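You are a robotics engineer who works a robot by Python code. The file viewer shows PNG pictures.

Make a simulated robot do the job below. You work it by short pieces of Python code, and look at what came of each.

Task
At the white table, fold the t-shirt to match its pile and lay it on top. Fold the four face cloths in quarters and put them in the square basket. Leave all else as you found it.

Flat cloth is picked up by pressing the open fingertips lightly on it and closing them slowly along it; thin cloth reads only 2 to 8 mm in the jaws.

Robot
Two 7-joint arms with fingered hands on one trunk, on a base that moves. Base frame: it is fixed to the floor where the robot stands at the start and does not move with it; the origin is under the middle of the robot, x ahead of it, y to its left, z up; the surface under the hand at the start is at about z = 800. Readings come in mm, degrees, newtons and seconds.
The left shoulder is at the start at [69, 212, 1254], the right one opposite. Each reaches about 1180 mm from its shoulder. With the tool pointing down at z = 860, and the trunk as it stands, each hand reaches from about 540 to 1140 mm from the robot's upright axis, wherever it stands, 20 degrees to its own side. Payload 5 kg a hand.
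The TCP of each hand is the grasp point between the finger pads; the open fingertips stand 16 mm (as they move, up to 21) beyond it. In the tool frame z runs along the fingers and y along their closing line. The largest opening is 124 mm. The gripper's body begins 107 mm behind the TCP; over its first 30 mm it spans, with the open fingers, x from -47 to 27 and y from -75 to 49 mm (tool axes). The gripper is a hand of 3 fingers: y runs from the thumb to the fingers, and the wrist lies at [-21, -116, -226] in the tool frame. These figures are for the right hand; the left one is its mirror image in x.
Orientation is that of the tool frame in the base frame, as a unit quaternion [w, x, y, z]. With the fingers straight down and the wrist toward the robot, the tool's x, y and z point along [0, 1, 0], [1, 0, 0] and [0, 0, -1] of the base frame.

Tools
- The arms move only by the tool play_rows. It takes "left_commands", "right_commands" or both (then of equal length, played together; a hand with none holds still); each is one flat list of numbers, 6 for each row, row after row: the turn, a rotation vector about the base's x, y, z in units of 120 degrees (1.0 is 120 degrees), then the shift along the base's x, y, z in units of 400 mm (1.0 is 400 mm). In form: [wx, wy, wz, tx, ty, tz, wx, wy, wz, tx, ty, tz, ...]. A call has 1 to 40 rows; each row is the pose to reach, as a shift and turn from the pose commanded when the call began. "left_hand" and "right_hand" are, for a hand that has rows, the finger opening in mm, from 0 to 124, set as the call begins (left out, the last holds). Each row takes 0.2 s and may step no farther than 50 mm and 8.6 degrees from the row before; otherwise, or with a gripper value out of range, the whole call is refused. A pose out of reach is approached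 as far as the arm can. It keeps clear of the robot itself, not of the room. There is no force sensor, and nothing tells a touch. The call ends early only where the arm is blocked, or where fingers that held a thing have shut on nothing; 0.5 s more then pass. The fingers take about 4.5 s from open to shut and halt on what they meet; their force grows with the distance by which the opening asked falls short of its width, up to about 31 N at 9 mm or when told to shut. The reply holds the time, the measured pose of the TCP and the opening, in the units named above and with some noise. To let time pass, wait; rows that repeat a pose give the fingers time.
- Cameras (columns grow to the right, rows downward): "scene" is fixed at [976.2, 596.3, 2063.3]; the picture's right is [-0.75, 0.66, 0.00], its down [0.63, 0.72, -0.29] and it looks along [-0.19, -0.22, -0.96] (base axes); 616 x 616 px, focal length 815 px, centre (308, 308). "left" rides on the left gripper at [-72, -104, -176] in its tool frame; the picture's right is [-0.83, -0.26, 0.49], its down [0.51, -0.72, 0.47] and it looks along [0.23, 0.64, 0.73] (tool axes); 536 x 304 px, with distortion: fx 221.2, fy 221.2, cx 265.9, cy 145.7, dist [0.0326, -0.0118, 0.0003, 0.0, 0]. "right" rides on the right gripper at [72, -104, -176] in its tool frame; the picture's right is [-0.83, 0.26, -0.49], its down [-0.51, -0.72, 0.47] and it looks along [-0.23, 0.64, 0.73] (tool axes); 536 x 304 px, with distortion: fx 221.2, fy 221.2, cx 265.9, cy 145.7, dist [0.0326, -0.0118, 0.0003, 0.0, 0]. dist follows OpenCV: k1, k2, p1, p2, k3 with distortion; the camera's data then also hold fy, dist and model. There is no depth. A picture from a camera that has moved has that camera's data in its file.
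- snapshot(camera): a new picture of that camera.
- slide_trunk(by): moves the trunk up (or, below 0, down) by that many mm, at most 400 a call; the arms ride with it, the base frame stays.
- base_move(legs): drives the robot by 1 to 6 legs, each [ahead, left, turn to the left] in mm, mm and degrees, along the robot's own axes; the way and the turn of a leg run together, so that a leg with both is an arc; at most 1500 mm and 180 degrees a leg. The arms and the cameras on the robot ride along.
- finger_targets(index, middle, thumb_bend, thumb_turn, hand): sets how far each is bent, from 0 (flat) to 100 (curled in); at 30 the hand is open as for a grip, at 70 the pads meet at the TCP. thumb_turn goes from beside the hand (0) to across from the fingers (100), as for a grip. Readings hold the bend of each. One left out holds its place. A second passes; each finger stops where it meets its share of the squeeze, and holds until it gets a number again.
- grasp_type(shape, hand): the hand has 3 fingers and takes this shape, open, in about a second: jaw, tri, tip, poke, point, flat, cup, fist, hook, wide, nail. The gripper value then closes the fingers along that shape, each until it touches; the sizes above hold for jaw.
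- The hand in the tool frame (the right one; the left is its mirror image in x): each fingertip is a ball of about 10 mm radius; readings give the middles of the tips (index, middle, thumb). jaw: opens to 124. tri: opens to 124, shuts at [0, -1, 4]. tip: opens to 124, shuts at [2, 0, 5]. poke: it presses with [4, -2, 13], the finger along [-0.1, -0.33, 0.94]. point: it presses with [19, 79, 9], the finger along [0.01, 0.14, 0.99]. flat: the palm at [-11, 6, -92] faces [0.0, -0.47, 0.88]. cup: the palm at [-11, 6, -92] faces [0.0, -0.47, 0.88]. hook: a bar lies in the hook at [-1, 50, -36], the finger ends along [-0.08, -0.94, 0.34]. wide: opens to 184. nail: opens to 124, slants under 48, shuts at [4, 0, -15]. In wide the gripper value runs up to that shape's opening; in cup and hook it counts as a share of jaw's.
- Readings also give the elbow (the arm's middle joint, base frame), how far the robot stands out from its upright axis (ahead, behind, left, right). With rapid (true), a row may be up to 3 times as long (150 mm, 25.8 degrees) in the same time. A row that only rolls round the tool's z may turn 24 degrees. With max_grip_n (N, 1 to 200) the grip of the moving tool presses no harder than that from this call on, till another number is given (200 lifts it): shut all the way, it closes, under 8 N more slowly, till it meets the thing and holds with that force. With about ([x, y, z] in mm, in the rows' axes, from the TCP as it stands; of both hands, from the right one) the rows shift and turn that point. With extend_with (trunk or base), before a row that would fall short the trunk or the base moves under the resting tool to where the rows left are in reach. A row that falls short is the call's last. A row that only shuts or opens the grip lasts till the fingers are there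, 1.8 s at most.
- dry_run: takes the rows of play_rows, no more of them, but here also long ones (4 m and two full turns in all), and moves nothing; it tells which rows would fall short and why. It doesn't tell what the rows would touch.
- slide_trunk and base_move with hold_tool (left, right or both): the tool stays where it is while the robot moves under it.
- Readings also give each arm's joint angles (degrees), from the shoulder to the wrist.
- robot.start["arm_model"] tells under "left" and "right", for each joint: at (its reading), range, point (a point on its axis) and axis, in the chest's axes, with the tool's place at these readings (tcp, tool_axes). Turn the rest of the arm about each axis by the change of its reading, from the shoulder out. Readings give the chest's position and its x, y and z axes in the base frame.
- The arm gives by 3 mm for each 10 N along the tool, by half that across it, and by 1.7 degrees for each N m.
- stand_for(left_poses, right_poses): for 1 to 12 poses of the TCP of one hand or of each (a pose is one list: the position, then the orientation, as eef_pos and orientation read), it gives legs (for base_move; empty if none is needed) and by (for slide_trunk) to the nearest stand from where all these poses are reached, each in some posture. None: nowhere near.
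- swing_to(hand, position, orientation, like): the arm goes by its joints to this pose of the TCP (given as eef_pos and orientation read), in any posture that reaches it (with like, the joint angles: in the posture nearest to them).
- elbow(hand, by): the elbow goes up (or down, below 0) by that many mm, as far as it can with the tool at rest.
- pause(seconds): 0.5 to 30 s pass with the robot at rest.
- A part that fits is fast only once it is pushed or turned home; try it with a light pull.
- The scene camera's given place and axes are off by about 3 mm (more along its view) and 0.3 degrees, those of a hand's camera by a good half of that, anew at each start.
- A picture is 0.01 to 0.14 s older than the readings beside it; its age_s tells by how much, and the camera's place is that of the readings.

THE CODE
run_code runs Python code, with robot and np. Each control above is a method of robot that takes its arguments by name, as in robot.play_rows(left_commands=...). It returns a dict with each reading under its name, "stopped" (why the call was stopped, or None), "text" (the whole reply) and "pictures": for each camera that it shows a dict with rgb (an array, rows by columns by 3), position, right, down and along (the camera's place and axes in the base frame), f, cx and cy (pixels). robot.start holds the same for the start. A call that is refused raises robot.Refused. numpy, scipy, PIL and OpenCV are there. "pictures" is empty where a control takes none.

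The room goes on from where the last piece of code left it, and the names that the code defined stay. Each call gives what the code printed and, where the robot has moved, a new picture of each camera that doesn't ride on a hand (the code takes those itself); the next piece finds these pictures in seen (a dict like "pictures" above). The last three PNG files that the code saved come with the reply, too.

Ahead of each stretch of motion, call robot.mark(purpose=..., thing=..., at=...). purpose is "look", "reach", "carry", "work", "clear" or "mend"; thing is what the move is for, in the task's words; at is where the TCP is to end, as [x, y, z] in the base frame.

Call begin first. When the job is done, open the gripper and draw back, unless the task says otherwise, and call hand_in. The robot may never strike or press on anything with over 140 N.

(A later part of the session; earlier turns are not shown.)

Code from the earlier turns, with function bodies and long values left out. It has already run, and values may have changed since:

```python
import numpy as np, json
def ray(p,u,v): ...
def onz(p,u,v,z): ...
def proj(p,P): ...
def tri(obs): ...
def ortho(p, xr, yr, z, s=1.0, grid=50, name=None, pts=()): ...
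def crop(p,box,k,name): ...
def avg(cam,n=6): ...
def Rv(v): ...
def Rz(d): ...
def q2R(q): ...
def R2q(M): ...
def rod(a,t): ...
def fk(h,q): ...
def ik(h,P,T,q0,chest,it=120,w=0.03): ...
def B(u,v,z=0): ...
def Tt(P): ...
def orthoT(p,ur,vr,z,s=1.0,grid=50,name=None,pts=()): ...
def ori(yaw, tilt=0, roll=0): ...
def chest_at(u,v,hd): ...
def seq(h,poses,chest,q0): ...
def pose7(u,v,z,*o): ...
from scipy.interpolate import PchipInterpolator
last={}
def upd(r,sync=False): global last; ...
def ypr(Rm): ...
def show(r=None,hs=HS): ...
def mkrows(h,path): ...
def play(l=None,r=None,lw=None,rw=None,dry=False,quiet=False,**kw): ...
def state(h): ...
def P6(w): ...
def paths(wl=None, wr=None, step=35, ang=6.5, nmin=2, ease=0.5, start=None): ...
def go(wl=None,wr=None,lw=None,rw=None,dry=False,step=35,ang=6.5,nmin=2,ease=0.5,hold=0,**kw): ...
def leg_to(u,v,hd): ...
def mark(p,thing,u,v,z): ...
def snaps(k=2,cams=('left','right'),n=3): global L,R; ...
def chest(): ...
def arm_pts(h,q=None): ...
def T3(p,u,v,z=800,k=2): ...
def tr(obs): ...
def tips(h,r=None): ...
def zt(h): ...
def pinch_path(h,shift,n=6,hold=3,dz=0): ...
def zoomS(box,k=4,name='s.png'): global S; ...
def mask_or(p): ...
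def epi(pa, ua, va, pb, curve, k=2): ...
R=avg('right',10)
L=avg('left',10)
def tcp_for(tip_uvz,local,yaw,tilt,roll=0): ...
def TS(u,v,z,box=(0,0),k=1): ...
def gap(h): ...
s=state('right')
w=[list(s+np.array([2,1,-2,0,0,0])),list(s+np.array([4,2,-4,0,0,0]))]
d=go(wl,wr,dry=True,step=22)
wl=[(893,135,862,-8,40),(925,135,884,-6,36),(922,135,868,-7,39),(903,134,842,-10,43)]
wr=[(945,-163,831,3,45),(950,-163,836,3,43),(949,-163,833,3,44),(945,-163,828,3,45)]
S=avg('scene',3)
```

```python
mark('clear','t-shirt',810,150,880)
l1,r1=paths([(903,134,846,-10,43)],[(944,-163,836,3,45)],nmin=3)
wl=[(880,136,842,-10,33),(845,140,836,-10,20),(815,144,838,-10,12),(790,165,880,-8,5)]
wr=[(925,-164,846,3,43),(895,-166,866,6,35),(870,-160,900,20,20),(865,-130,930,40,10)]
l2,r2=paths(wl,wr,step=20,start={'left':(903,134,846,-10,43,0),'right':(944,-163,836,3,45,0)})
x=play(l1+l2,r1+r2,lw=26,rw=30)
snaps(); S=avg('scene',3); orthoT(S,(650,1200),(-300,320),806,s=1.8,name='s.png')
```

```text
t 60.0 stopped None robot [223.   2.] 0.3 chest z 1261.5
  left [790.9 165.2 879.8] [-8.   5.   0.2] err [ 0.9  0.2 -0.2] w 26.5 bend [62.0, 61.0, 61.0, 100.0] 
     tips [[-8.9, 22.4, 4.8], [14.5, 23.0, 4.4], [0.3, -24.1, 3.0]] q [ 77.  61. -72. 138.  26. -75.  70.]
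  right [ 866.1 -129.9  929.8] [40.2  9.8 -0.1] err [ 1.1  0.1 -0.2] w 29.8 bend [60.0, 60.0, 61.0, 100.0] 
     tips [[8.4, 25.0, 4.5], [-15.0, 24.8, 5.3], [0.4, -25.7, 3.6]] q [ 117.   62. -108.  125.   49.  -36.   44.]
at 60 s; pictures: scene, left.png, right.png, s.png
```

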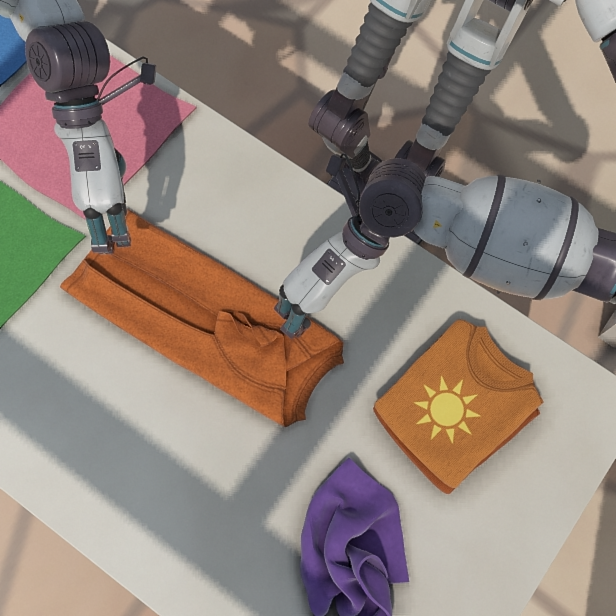

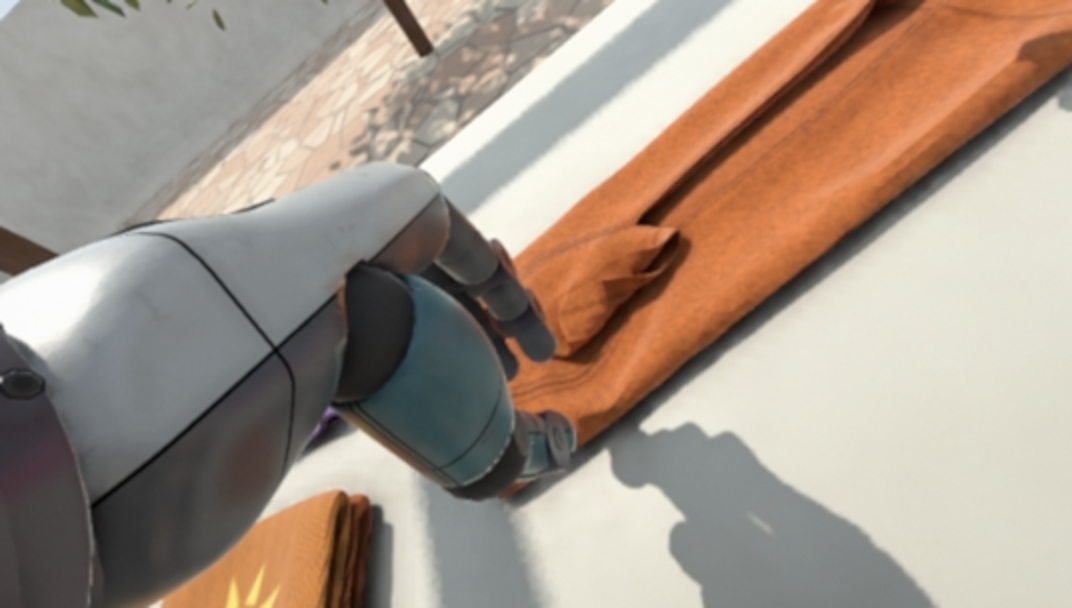

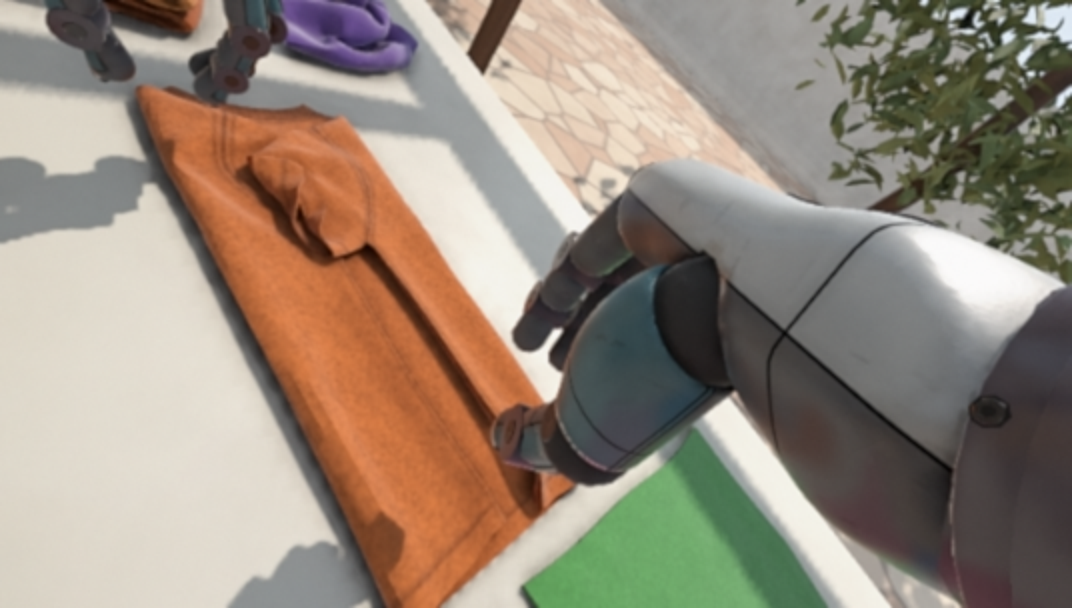

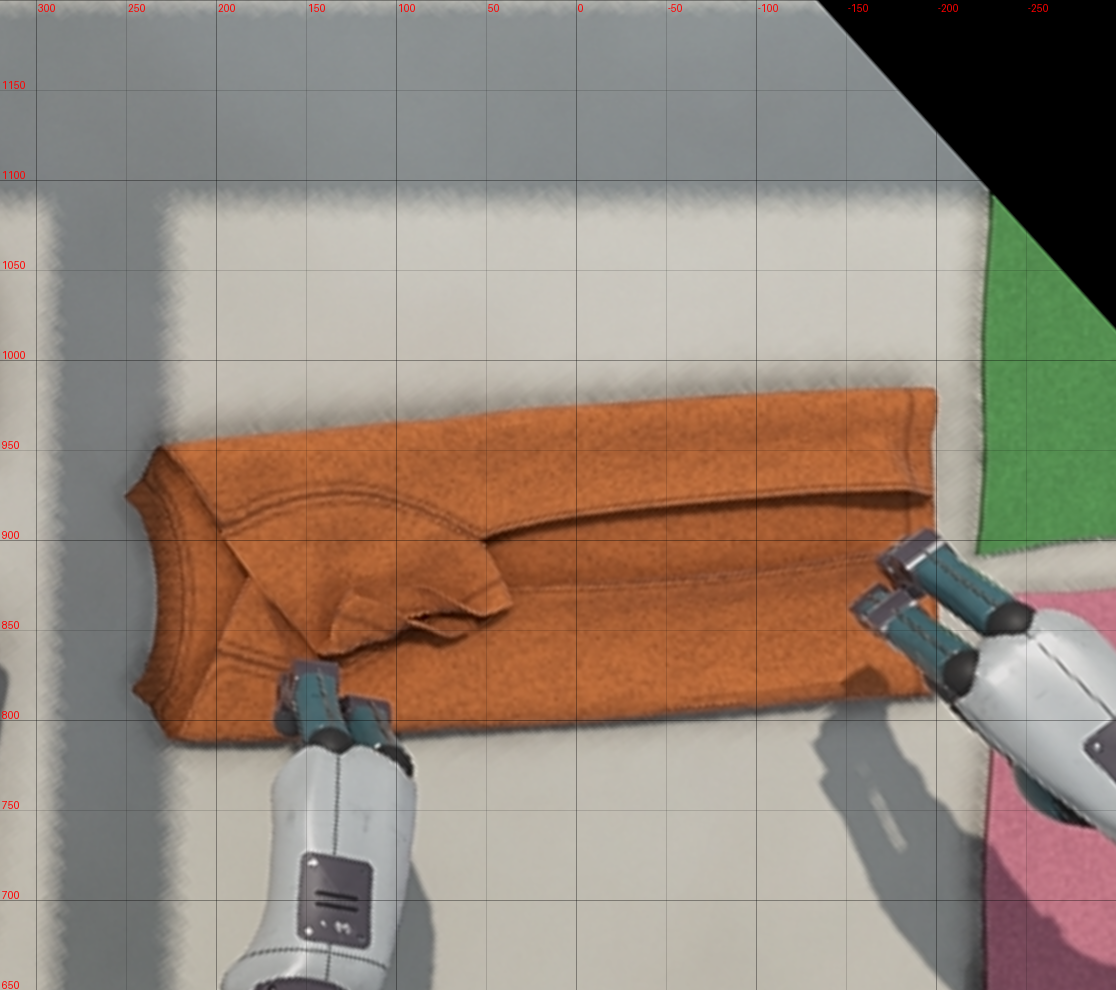

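```python
def swing_pose(th):
    T=[93.8,80,60,45,25,0]
    Cu=PchipInterpolator(T[::-1],[872,882,903,920,942,954][::-1]); Cv=PchipInterpolator(T[::-1],[212,228,219,205,186,170][::-1])
    c=np.array([Cu(th),Cv(th)]); d=np.array([np.cos(np.radians(th)),np.sin(np.radians(th))])
    return c,c-342*d
ch=chest_at(30,200,0)
Ls=[(791,165,880,-8,5)]; Rs=[(866,-130,930,40,10)]
for th in [93.8,70,45,20,0]:
    c,hh=swing_pose(th); Ls.append((round(c[0]),round(c[1]),819,th-90,0)); Rs.append((round(hh[0]),round(hh[1]),813,th-10,0))
Ls+=[(975,225,820,-22,0),(790,225,1000,-22,20),(600,225,835,-22,42),(570,225,815,-25,50),(700,350,1080,-30,10),(860,455,1060,-37,10),(690,495,865,-37,45)]
Rs+=[(975,115,815,22,0),(790,115,1000,22,20),(600,115,835,22,42),(570,115,815,25,50),(690,240,1080,20,10),(836,348,1060,12,10),(666,388,865,12,45)]
seq('left',Ls,ch,last['left_joint angles']); seq('right',Rs,ch,last['right_joint angles'])
```

```text
left (791, 165, 880, -8, 5) [ 84.  28. -70. 105.  27. -80.  62.] 0.0 0.0 elb [ 482.  606. 1033.]
left (872, 212, 819, 3.799999999999997, 0) [ 83.  24. -67.  88.  27. -78.  62.] 0.0 0.0 elb [ 486.  577. 1017.]
left (892, 225, 819, -20, 0) [ 83.  27. -66.  84.  41. -63.  34.] 0.0 0.0 elb [ 481.  601. 1028.]
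left (920, 205, 819, -45, 0) [ 85.  23. -63.  72.  62. -56.  -5.] 0.0 0.0 elb [ 500.  569. 1037.]
left (945, 182, 819, -70, 0) [ 88.  13. -57.  52.  78. -64. -45.] 0.0 0.0 elb [ 528.  495. 1051.]
left (954, 170, 819, -90, 0) [ 93.   3. -50.  30.  82. -76. -76.] 0.0 0.0 elb [ 553.  410. 1091.]
left (975, 225, 820, -22, 0) [ 84.  18. -58.  66.  43. -60.  18.] 0.0 0.0 elb [ 507.  533. 1027.]
left (790, 225, 1000, -22, 20) [ 78.  38. -54. 117.  28. -69.  44.] 0.0 0.0 elb [ 427.  682. 1026.]
left (600, 225, 835, -22, 42) [ 30.  41. -48. 132. -32. -44.  62.] 0.0 0.0 elb [155. 707. 878.]
left (570, 225, 815, -25, 50) [ 15.  36. -38. 129. -49. -26.  68.] 0.0 0.0 elb [ 56. 676. 854.]
left (700, 350, 1080, -30, 10) [ 87.  57. -52. 127.  60. -70.  34.] 0.0 0.0 elb [ 359.  802. 1137.]
left (860, 455, 1060, -37, 10) [ 89.  53. -50.  97.  77. -61.  -2.] 0.0 0.0 elb [ 386.  780. 1132.]
left (690, 495, 865, -37, 45) [ 43.  76. -49. 113.  61.  14.   2.] 0.0 0.0 elb [ 166.  871. 1122.]
right (866, -130, 930, 40, 10) [ 93.  60. -72.  88.  94. -42. -21.] 0.0 0.0 elb [ 351. -408. 1159.]
right (895, -129, 813, 83.8, 0) [ 87.  36. -54.  50.  98. -80. -81.] 0.0 0.0 elb [ 463. -269. 1074.]
right (775, -96, 813, 60, 0) [ 69.  54. -49.  91.  87. -60. -39.] 0.0 0.0 elb [ 328. -379. 1049.]
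right (678, -37, 813, 35, 0) [ 60.  61. -51. 116.  56. -54.  13.] 0.0 0.0 elb [ 265. -415. 1056.]
right (624, 65, 813, 10, 0) [ 58.  50. -54. 128.  25. -78.  54.] 0.0 0.0 elb [ 293. -356.  984.]
right (612, 170, 813, -10, 0) [  59.   31.  -59.  126.    9. -103.   72.] 0.0 0.0 elb [ 348. -228.  905.]
right (975, 115, 815, 22, 0) [ 84.  23. -57.  67.  47. -58.  14.] 0.0 0.0 elb [ 493. -171. 1029.]
right (790, 115, 1000, 22, 20) [ 76.  45. -51. 119.  33. -64.  41.] 0.0 0.0 elb [ 391. -326. 1039.]
right (600, 115, 835, 22, 42) [ 24.  47. -39. 133. -30. -37.  64.] 0.0 0.0 elb [ 117. -344.  910.]
right (570, 115, 815, 25, 50) [  8.  38. -26. 129. -45. -18.  68.] 0.0 0.0 elb [  15. -292.  876.]
right (690, 240, 1080, 20, 10) [ 94.  32. -62. 125.  41. -91.  58.] 0.0 0.0 elb [ 498. -237. 1109.]
right (836, 348, 1060, 12, 10) [101.  16. -70.  97.  35. -84.  61.] 0.0 0.0 elb [ 557. -111. 1144.]
right (666, 388, 865, 12, 45) [ 53.  15. -70. 114. -42. -70.  69.] 0.0 0.0 elb [ 329. -102.  842.]
at 60 s; pictures: none, as the robot has not moved
```

```python
mark('reach','t-shirt',872,212,819)
upd(robot.base_move(legs=[leg_to(45,200,0)],hold_tool='both'),True); show()
c,hh=swing_pose(93.8)
wl=[(845,200,868,6,1),(c[0],c[1],835,13.8,0),(c[0],c[1],819,13.8,0)]
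wr=[(888,-129,875,72,2),(hh[0],hh[1],832,83.8,0),(hh[0],hh[1],813.5,83.8,0)]
d=go(wl,wr,dry=True,step=18,ease=0.8)
if 'every row is in reach' in d['text']:
    x=go(wl,wr,step=18,ease=0.8)
    print(zt('left'),zt('right'))
    snaps(); S=avg('scene',3); orthoT(S,(650,1200),(-300,320),806,s=1.8,name='s.png')
```

```text
t 66.0 stopped None robot [ 43. 207.] -0.2 chest z 1262.5
  left [790.1 167.5 879.5] [-8.   4.8  0.1] err [0. 0. 0.] w 26.5 bend [62.0, 61.0, 61.0, 100.0] 
     tips [[-8.9, 22.4, 4.8], [14.5, 23.0, 4.4], [0.3, -24.1, 3.0]] q [ 86.  29. -73. 107.  28. -80.  65.]
  right [ 864.3 -128.4  929.4] [39.8  9.9  0.2] err [0. 0. 0.] w 29.8 bend [60.0, 60.0, 61.0, 100.0] 
     tips [[8.4, 25.0, 4.5], [-15.0, 24.8, 5.3], [0.4, -25.7, 3.6]] q [ 118.   62. -107.   90.  108.  -29.  -23.]
every row is in reach
left fingertips at the last pose, as now bent (base frame): [[829.0, 399.0, 814.0], [819.0, 420.0, 814.0], [784.0, 385.0, 816.0]]
right fingertips at the last pose, as now bent (base frame): [[889.0, 92.0, 809.0], [913.0, 95.0, 809.0], [904.0, 42.0, 810.0]]
t 68.3 stopped None robot [ 43. 207.] -0.2 chest z 1262.9
  left [871.7 212.7 821.6] [13.6  0.1 -0.1] err [-0.3  0.7  2.6] w 26.7 bend [62.0, 61.0, 61.0, 100.0] 
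     tips [[-8.0, 21.9, 5.2], [14.5, 23.0, 4.4], [0.3, -24.1, 3.0]] q [ 85.  24. -71.  89.  26. -84.  75.]
  right [ 893.8 -129.   814.8] [83.8 -0.1  0.1] err [-0.9  0.2  1.3] w 29.8 bend [60.0, 60.0, 60.0, 100.0] 
     tips [[8.4, 25.0, 4.5], [-15.0, 24.8, 5.3], [0.4, -25.7, 3.6]] q [103.  42. -95.  54. 129. -66. -86.]
[816.4, 817.2, 818.6] [810.3, 809.4, 811.2]
at 68 s; pictures: scene, left.png, right.png, s.png
```

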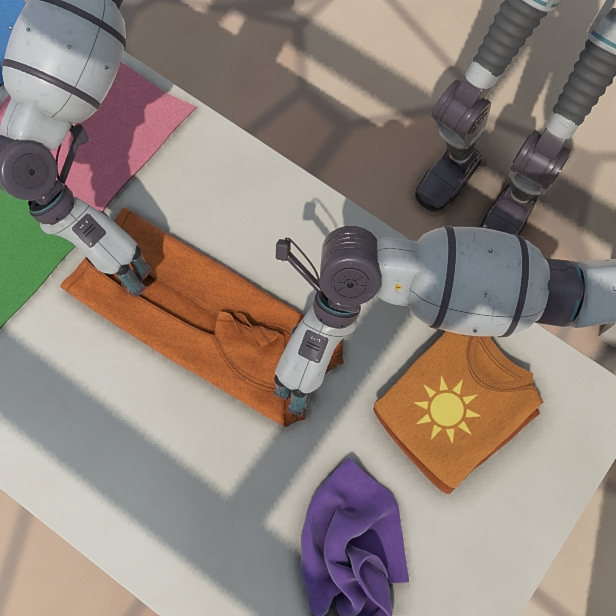

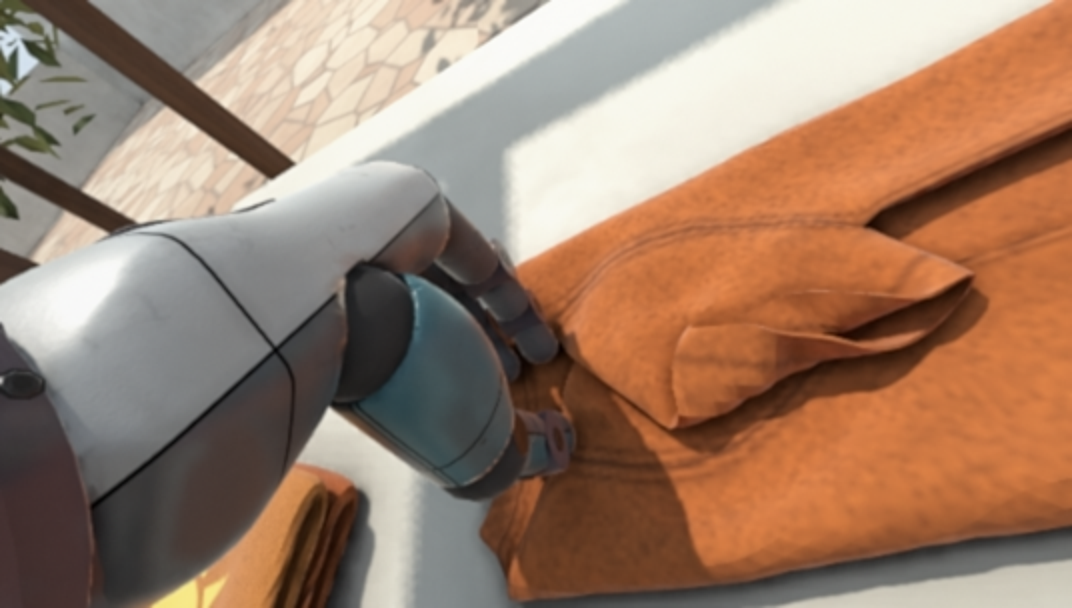

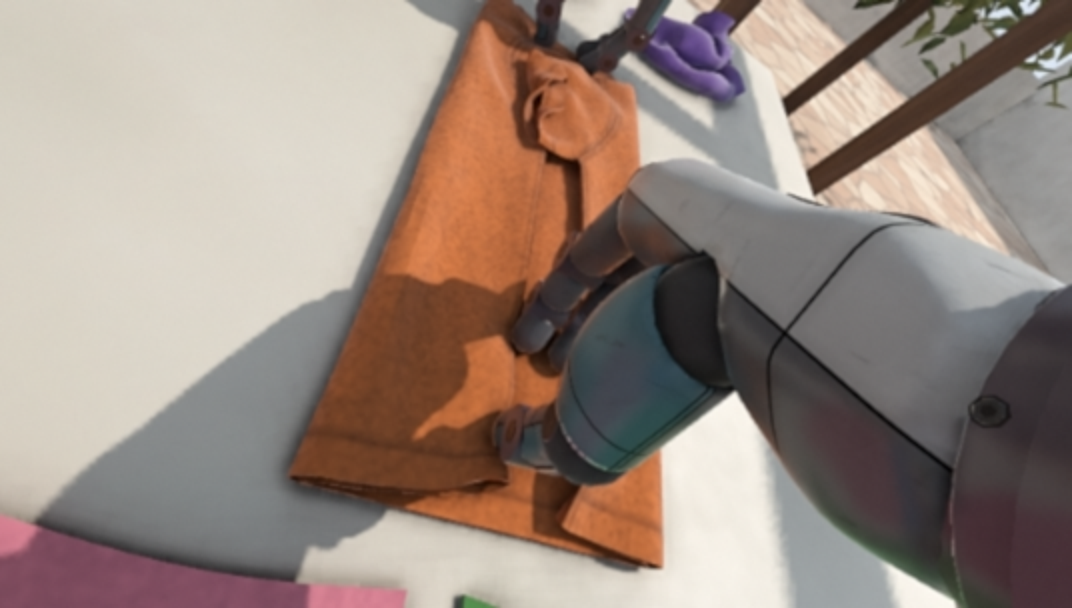

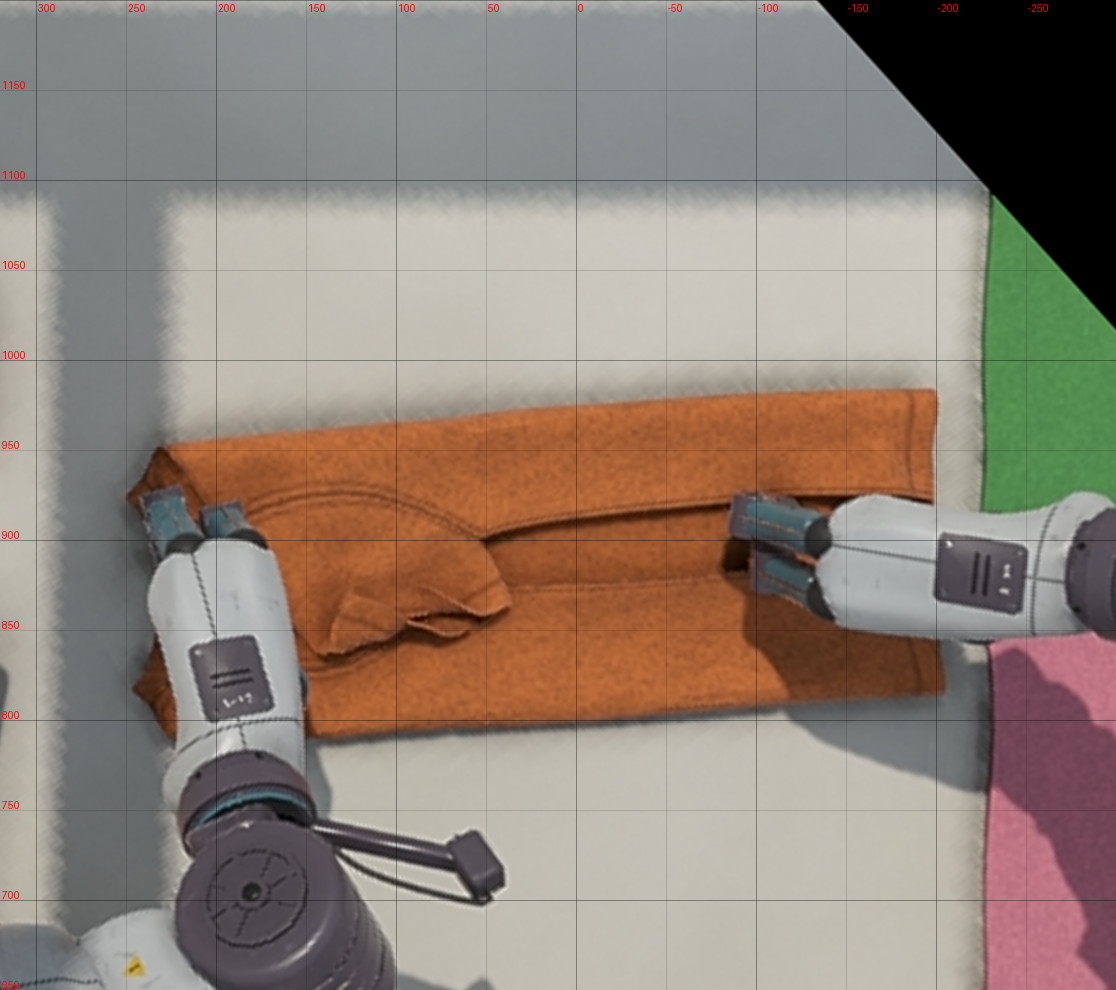

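```python
def swing_rows(t0,t1,n,zl,zr):
    l=[];r=[]
    for i in range(1,n+1):
        s=i/n; s=0.5*s+0.5*(3*s*s-2*s**3); th=t0+(t1-t0)*s
        c,hh=swing_pose(th); l.append(P6((c[0],c[1],zl,th-80))); r.append(P6((hh[0],hh[1],zr,th-10)))
    return l,r
mark('carry','t-shirt',612,170,812)
l,r=swing_rows(93.8,74,8,819,812.5)
x=play(l,r)
S=avg('scene',3); orthoT(S,(520,1120),(-300,360),803,s=1.7,name='s.png')
```

```text
t 70.5 stopped None robot [ 43. 207.] -0.2 chest z 1262.8
  left [887.5 226.5 821.5] [-5.9 -0.2  0. ] err [-0.2 -0.3  2.5] w 26.4 bend [62.0, 62.0, 61.0, 100.0] 
     tips [[-8.0, 21.9, 5.2], [14.5, 23.0, 4.4], [1.2, -24.2, 2.6]] q [ 86.  28. -72.  88.  34. -69.  55.]
  right [ 792.8 -101.2  814.4] [63.9 -0.1 -0.1] err [-0.6  0.7  1.9] w 30.6 bend [60.0, 60.0, 60.0, 100.0] 
     tips [[8.4, 25.0, 4.5], [-15.0, 24.8, 5.3], [0.3, -25.7, 3.5]] q [ 107.   58. -104.   88.  116.  -40.  -51.]
at 70 s; pictures: scene, s.png
```

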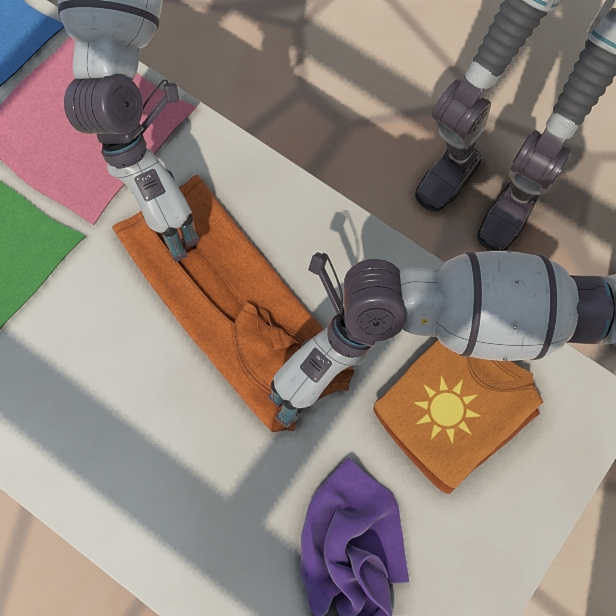

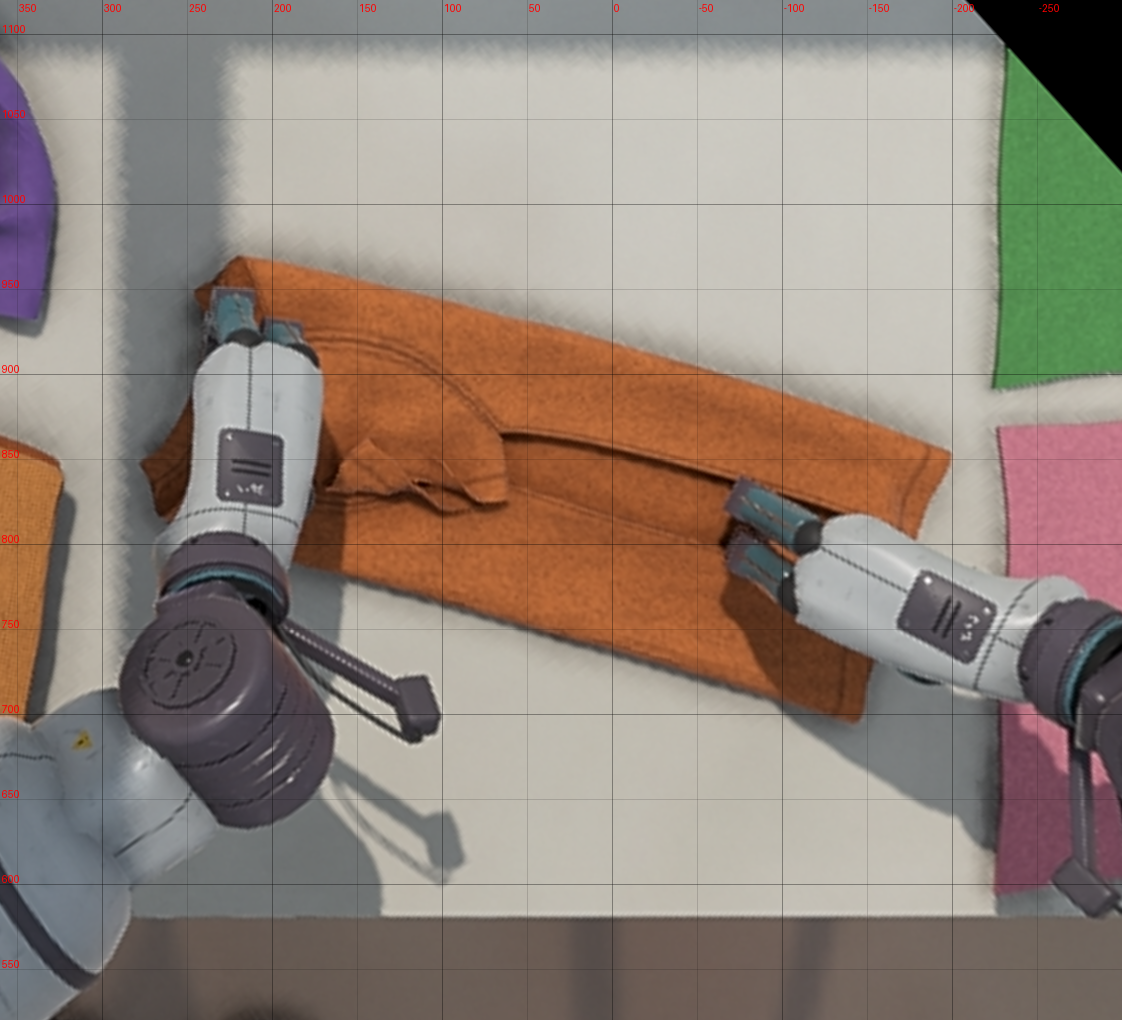

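```python
l,r=swing_rows(74,0,20,819,812.3)
d=play(l,r,dry=True)
if 'every row is in reach' in d['text']:
    x=play(l,r)
    snaps(); S=avg('scene',3); orthoT(S,(480,1080),(-100,400),803,s=1.9,name='s.png')
```

```text
every row is in reach
left fingertips at the last pose, as now bent (base frame): [[895.0, 349.0, 814.0], [917.0, 357.0, 814.0], [886.0, 395.0, 816.0]]
right fingertips at the last pose, as now bent (base frame): [[585.0, 309.0, 808.0], [586.0, 285.0, 808.0], [535.0, 298.0, 810.0]]
t 75.0 stopped None robot [ 43. 207.] -0.2 chest z 1262.6
  left [953.2 170.7 822. ] [-79.8  -0.   -0.1] err [-0.8  0.7  3. ] w 26.1 bend [62.0, 62.0, 62.0, 100.0] 
     tips [[-8.3, 22.5, 4.9], [14.5, 23.0, 4.4], [-0.4, -24.2, 2.6]] q [ 94.  12. -68.  46.  93. -64. -57.]
  right [611.  171.4 815. ] [-10.2   0.1   0.2] err [-1.   1.4  2.7] w 23.9 bend [62.0, 63.0, 62.0, 100.0] 
     tips [[9.0, 21.5, 5.1], [-15.6, 20.7, 4.7], [-1.2, -21.3, 3.5]] q [ 95.  37. -99. 128.  27. -93. 105.]
at 75 s; pictures: scene, left.png, right.png, s.png
```

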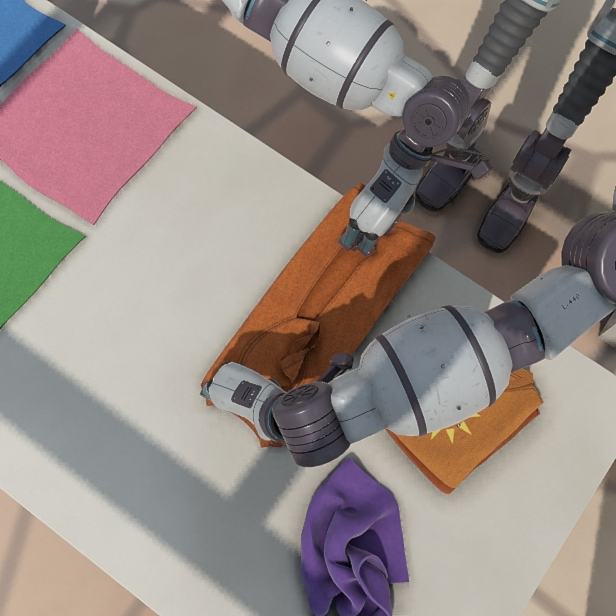

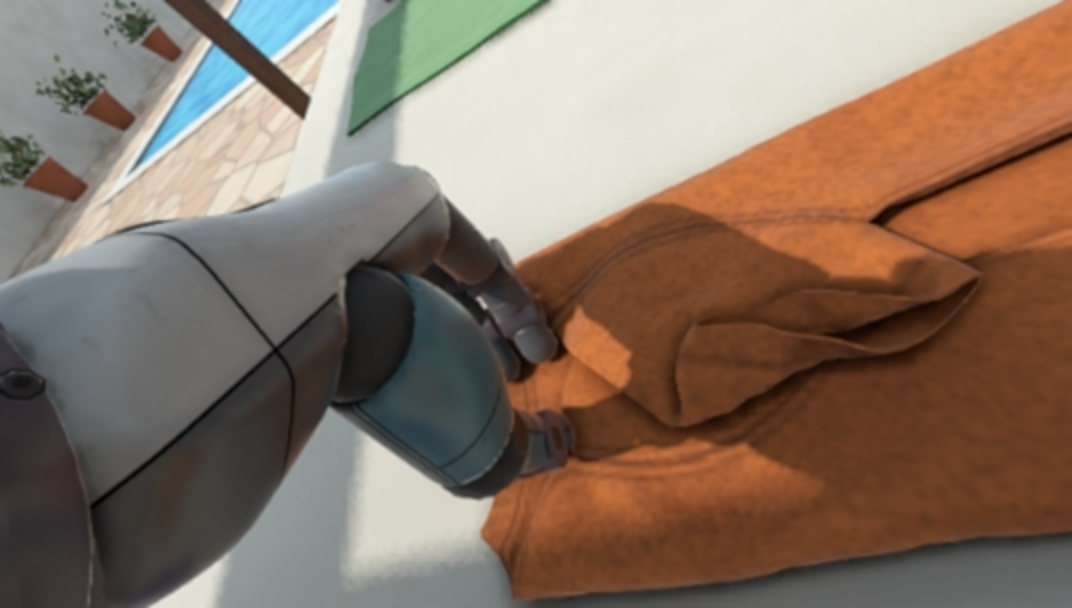

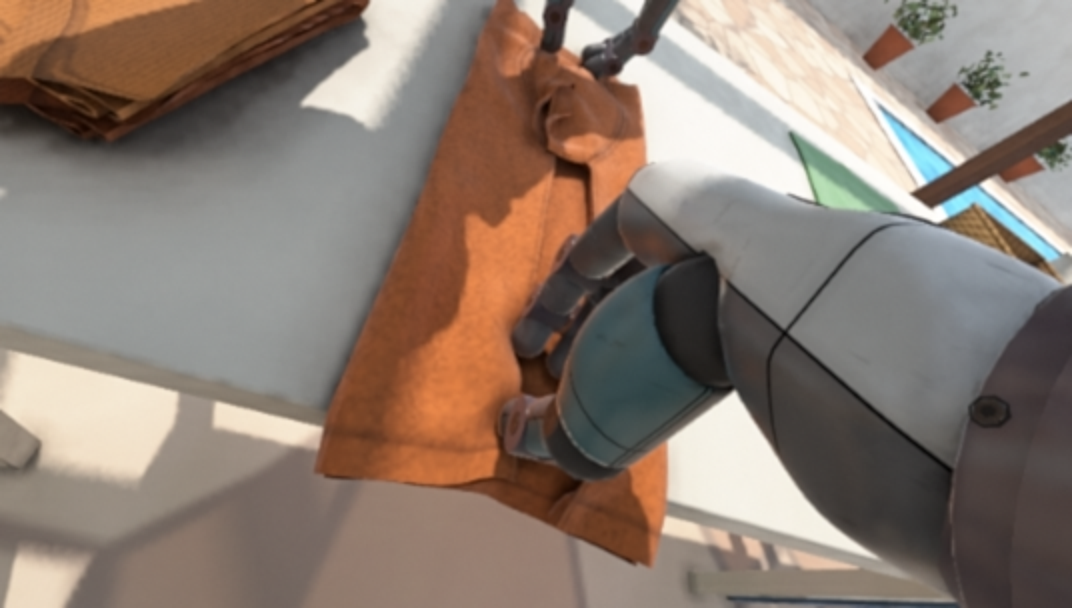

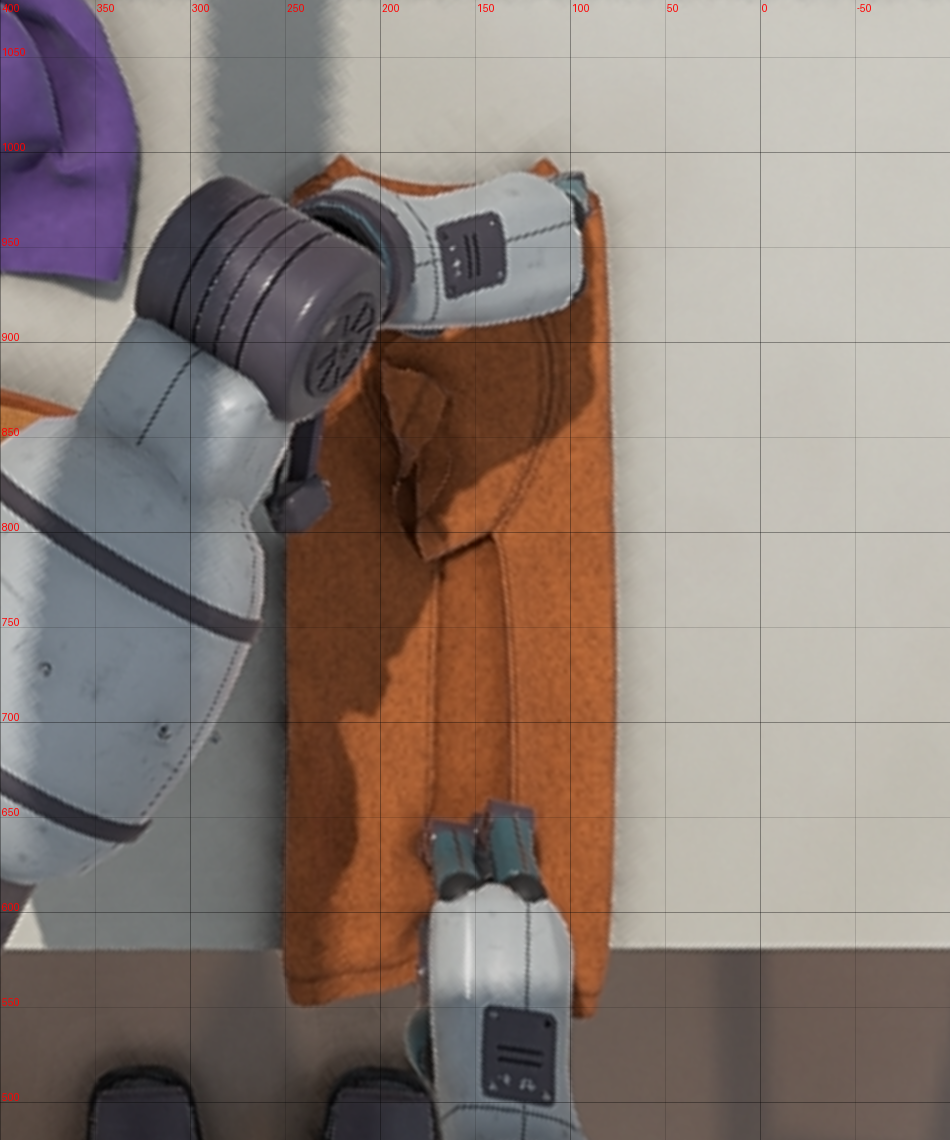

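```python
print('L corner',T3(L,512,598,808),'tip',T3(L,482,535,806),'side',T3(L,900,550,810),'other side',T3(L,660,195,810))
print('R',T3(R,316,472,795),T3(R,655,565,795),T3(R,390,265,804),T3(R,640,88,803))
wl=[(953,172,840,-78,0),(948,205,872,-50,0),(941,230,865,-22,0),(940,231,845,-17,0)]
wr=[(612,170,836,-9,0),(740,140,885,4,0),(890,114,875,15,0),(938,110,842,17,0)]
mark('reach','t-shirt',940,231,820)
d=go(wl,wr,dry=True,step=30,ease=0.8)
if 'every row is in reach' in d['text']:
    x=go(wl,wr,step=30,ease=0.8,lw=48,rw=48)
    snaps(); S=avg('scene',3); orthoT(S,(480,1080),(-100,400),803,s=1.9,name='s.png')
```

```text
L corner [980.  250.4 808. ] tip [995.2 224.9 806. ] side [842.8 253.5 810. ] other side [866.   79.8 810. ]
R [556.  248.7 795. ] [549.1  82.6 795. ] [651.4 252.  804. ] [988.7  79.7 803. ]
every row is in reach
left fingertips at the last pose, as now bent (base frame): [[890.0, 420.0, 840.0], [892.0, 442.0, 840.0], [844.0, 431.0, 842.0]]
right fingertips at the last pose, as now bent (base frame): [[907.0, 329.0, 837.0], [917.0, 308.0, 837.0], [874.0, 300.0, 839.0]]
t 78.6 stopped None robot [ 43. 207.] -0.2 chest z 1263.5
  left [939.7 231.3 844.9] [-17.  -0.   0.] err [-0.3  0.3 -0.1] w 47.6 bend [54.0, 55.0, 54.0, 100.0] 
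     tips [[-7.9, 34.5, 5.4], [15.9, 32.7, 5.0], [0.1, -35.1, 2.5]] q [ 93.  27. -76.  79.  47. -59.  39.]
  right [938.3 111.1 842.1] [16.7 -0.3  0.1] err [0.3 1.1 0.1] w 47.9 bend [54.0, 55.0, 55.0, 100.0] 
     tips [[8.7, 33.6, 5.3], [-15.4, 33.2, 5.2], [0.3, -35.2, 3.1]] q [104.  33. -94.  81.  57. -48.  44.]
at 79 s; pictures: scene, left.png, right.png, s.png
```

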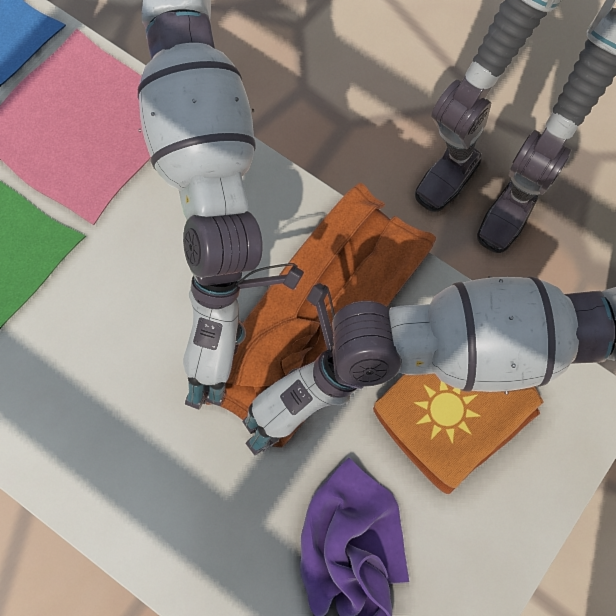

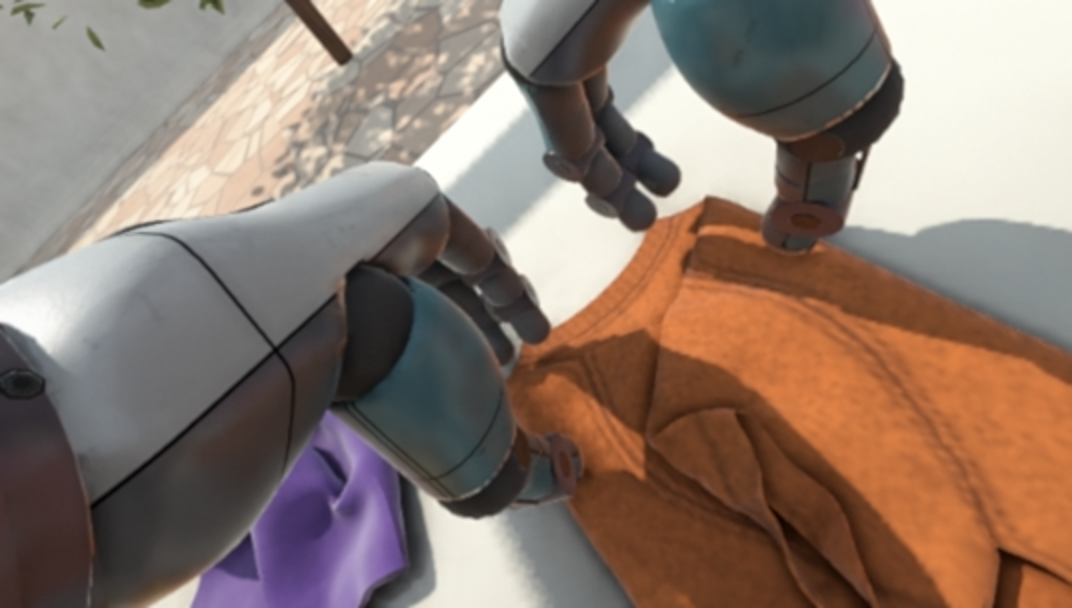

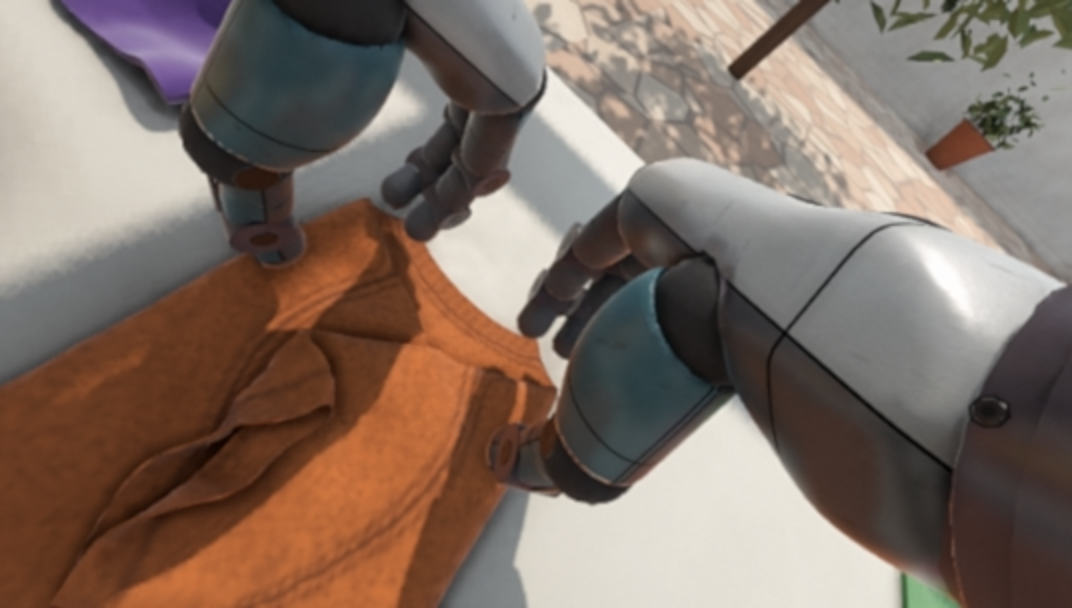

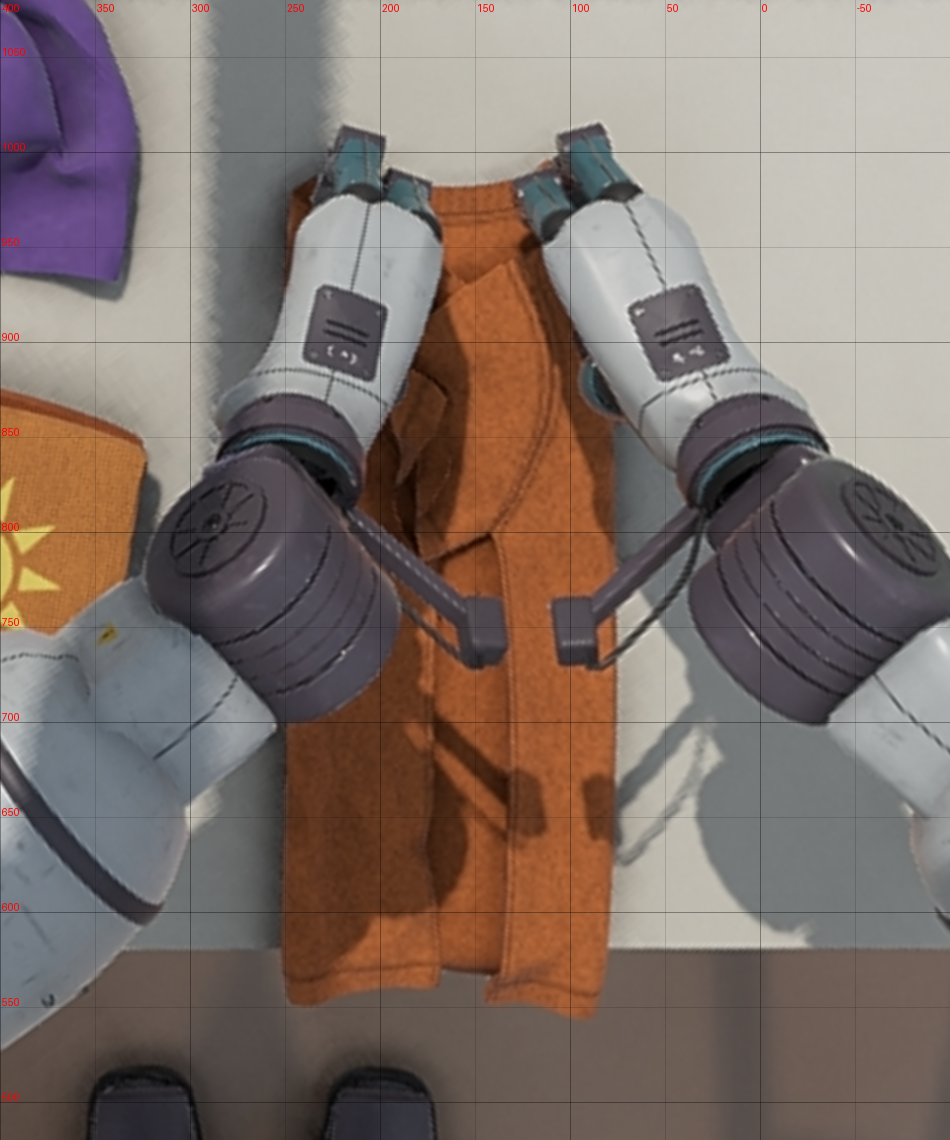

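```python
print(T3(R,365,198,803),T3(R,537,342,801),T3(R,556,388,803),T3(R,500,500,806),T3(R,245,255,806))
print(T3(L,708,198,808),T3(L,570,505,810),T3(L,830,240,810))
x=go([(942,228,828,-17,0),(942,228,818.8,-17,0)],[(940,107,823,17,0),(940,107,812.3,17,0)],step=9,ease=0.9)
print([Tt(t).round(1) for t in tips('left')],[Tt(t).round(1) for t in tips('right')])
snaps();
```

```text
[977.2 250.4 803. ] [990.  115.9 801. ] [973.1  90.  803. ] [900.2  83.7 806. ] [902.7 252.  806. ]
[973.3  89.3 808. ] [898.6 256.  810. ] [905.9  81.3 810. ]
t 79.8 stopped None robot [ 43. 207.] -0.2 chest z 1263.3
  left [940.9 227.8 822.3] [-17.   -0.1   0.1] err [-1.1 -0.2  3.5] w 47.7 bend [54.0, 55.0, 54.0, 100.0] 
     tips [[-7.9, 34.5, 5.4], [15.9, 32.7, 5.0], [0.9, -34.2, 3.5]] q [ 92.  26. -76.  77.  46. -57.  39.]
  right [938.9 107.8 814.5] [17.2 -0.3 -0. ] err [-1.1  0.8  2.2] w 47.9 bend [54.0, 55.0, 54.0, 100.0] 
     tips [[8.7, 33.6, 5.3], [-15.4, 33.2, 5.2], [0.3, -35.2, 3.1]] q [103.  32. -96.  79.  56. -46.  43.]
[array([971.6, 210.1, 816.8]), array([976.8, 233.4, 817.3]), array([908.4, 238.6, 818.9])] [array([968.4, 126.1, 809. ]), array([975.1, 103. , 809.2]), array([905.2,  97.7, 811.6])]
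at 80 s; pictures: scene, left.png, right.png
```

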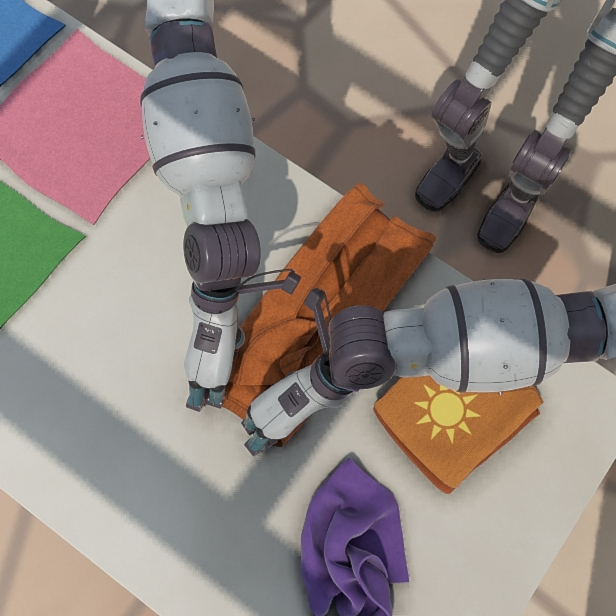

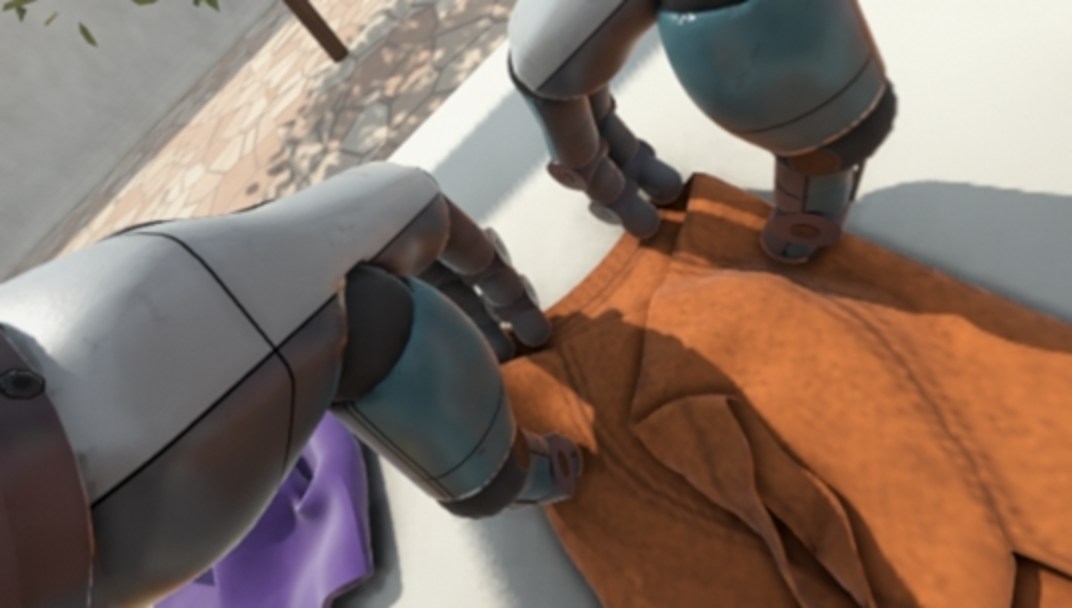

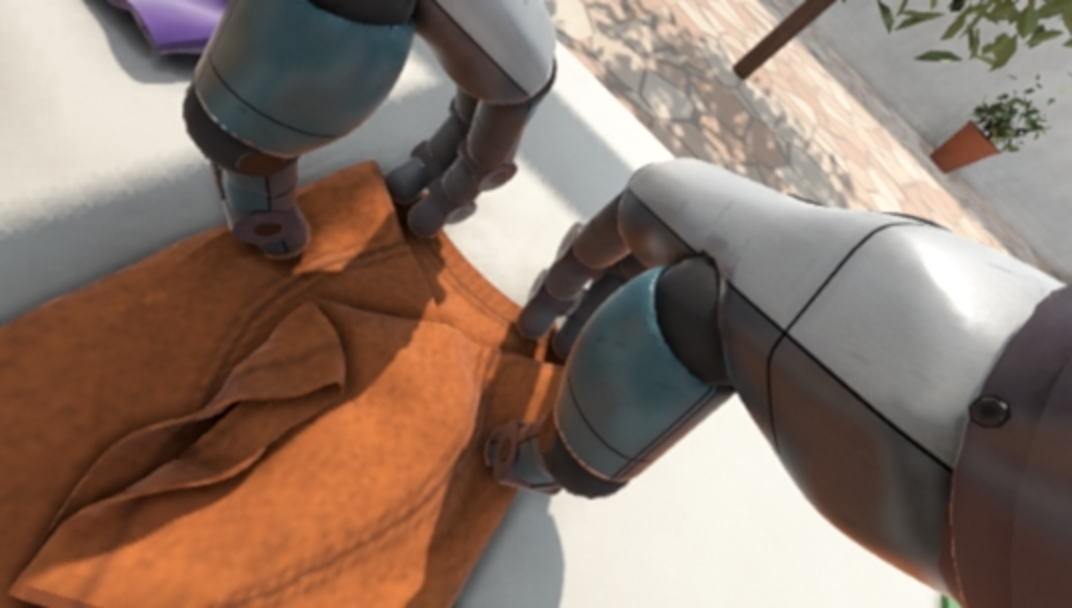

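```python
def lin_path(h,d,n=6,hold=3):
    s=state(h); d=np.r_[d,np.zeros(6-len(d))]
    out=[P6(s+d*i/n) for i in range(1,n+1)]
    return out+[out[-1]]*hold
mark('work','t-shirt',920,228,819)
x=play(lin_path('left',[-21,0,0.5],5,4),lin_path('right',[-21,0,-0.5],5,4),lw=0,rw=0)
print(gap('left'),gap('right'))
snaps(); S=avg('scene',3); orthoT(S,(480,1080),(-100,400),803,s=1.9,name='s.png')
```

```text
t 82.5 stopped None robot [ 43. 207.] -0.2 chest z 1263.1
  left [920.4 228.2 823.2] [-17.    0.2   0. ] err [-0.6  0.2  3.9] w 0.0 bend [70.0, 71.0, 69.0, 100.0] 
     tips [[-11.7, 4.3, 5.4], [16.6, 5.2, 5.5], [1.9, -13.0, 3.7]] q [ 91.  28. -76.  82.  44. -59.  42.]
  right [918.6 108.2 815.4] [17.2 -0.1 -0.1] err [-0.4  1.2  3.6] w 0.0 bend [70.0, 71.0, 70.0, 100.0] 
     tips [[8.9, 5.3, 4.9], [-14.2, 6.1, 5.2], [0.1, -13.6, 3.8]] q [102.  34. -95.  83.  54. -47.  46.]
[22.1 23.5] [20.9 24.4]
at 84 s; pictures: scene, left.png, right.png, s.png
```

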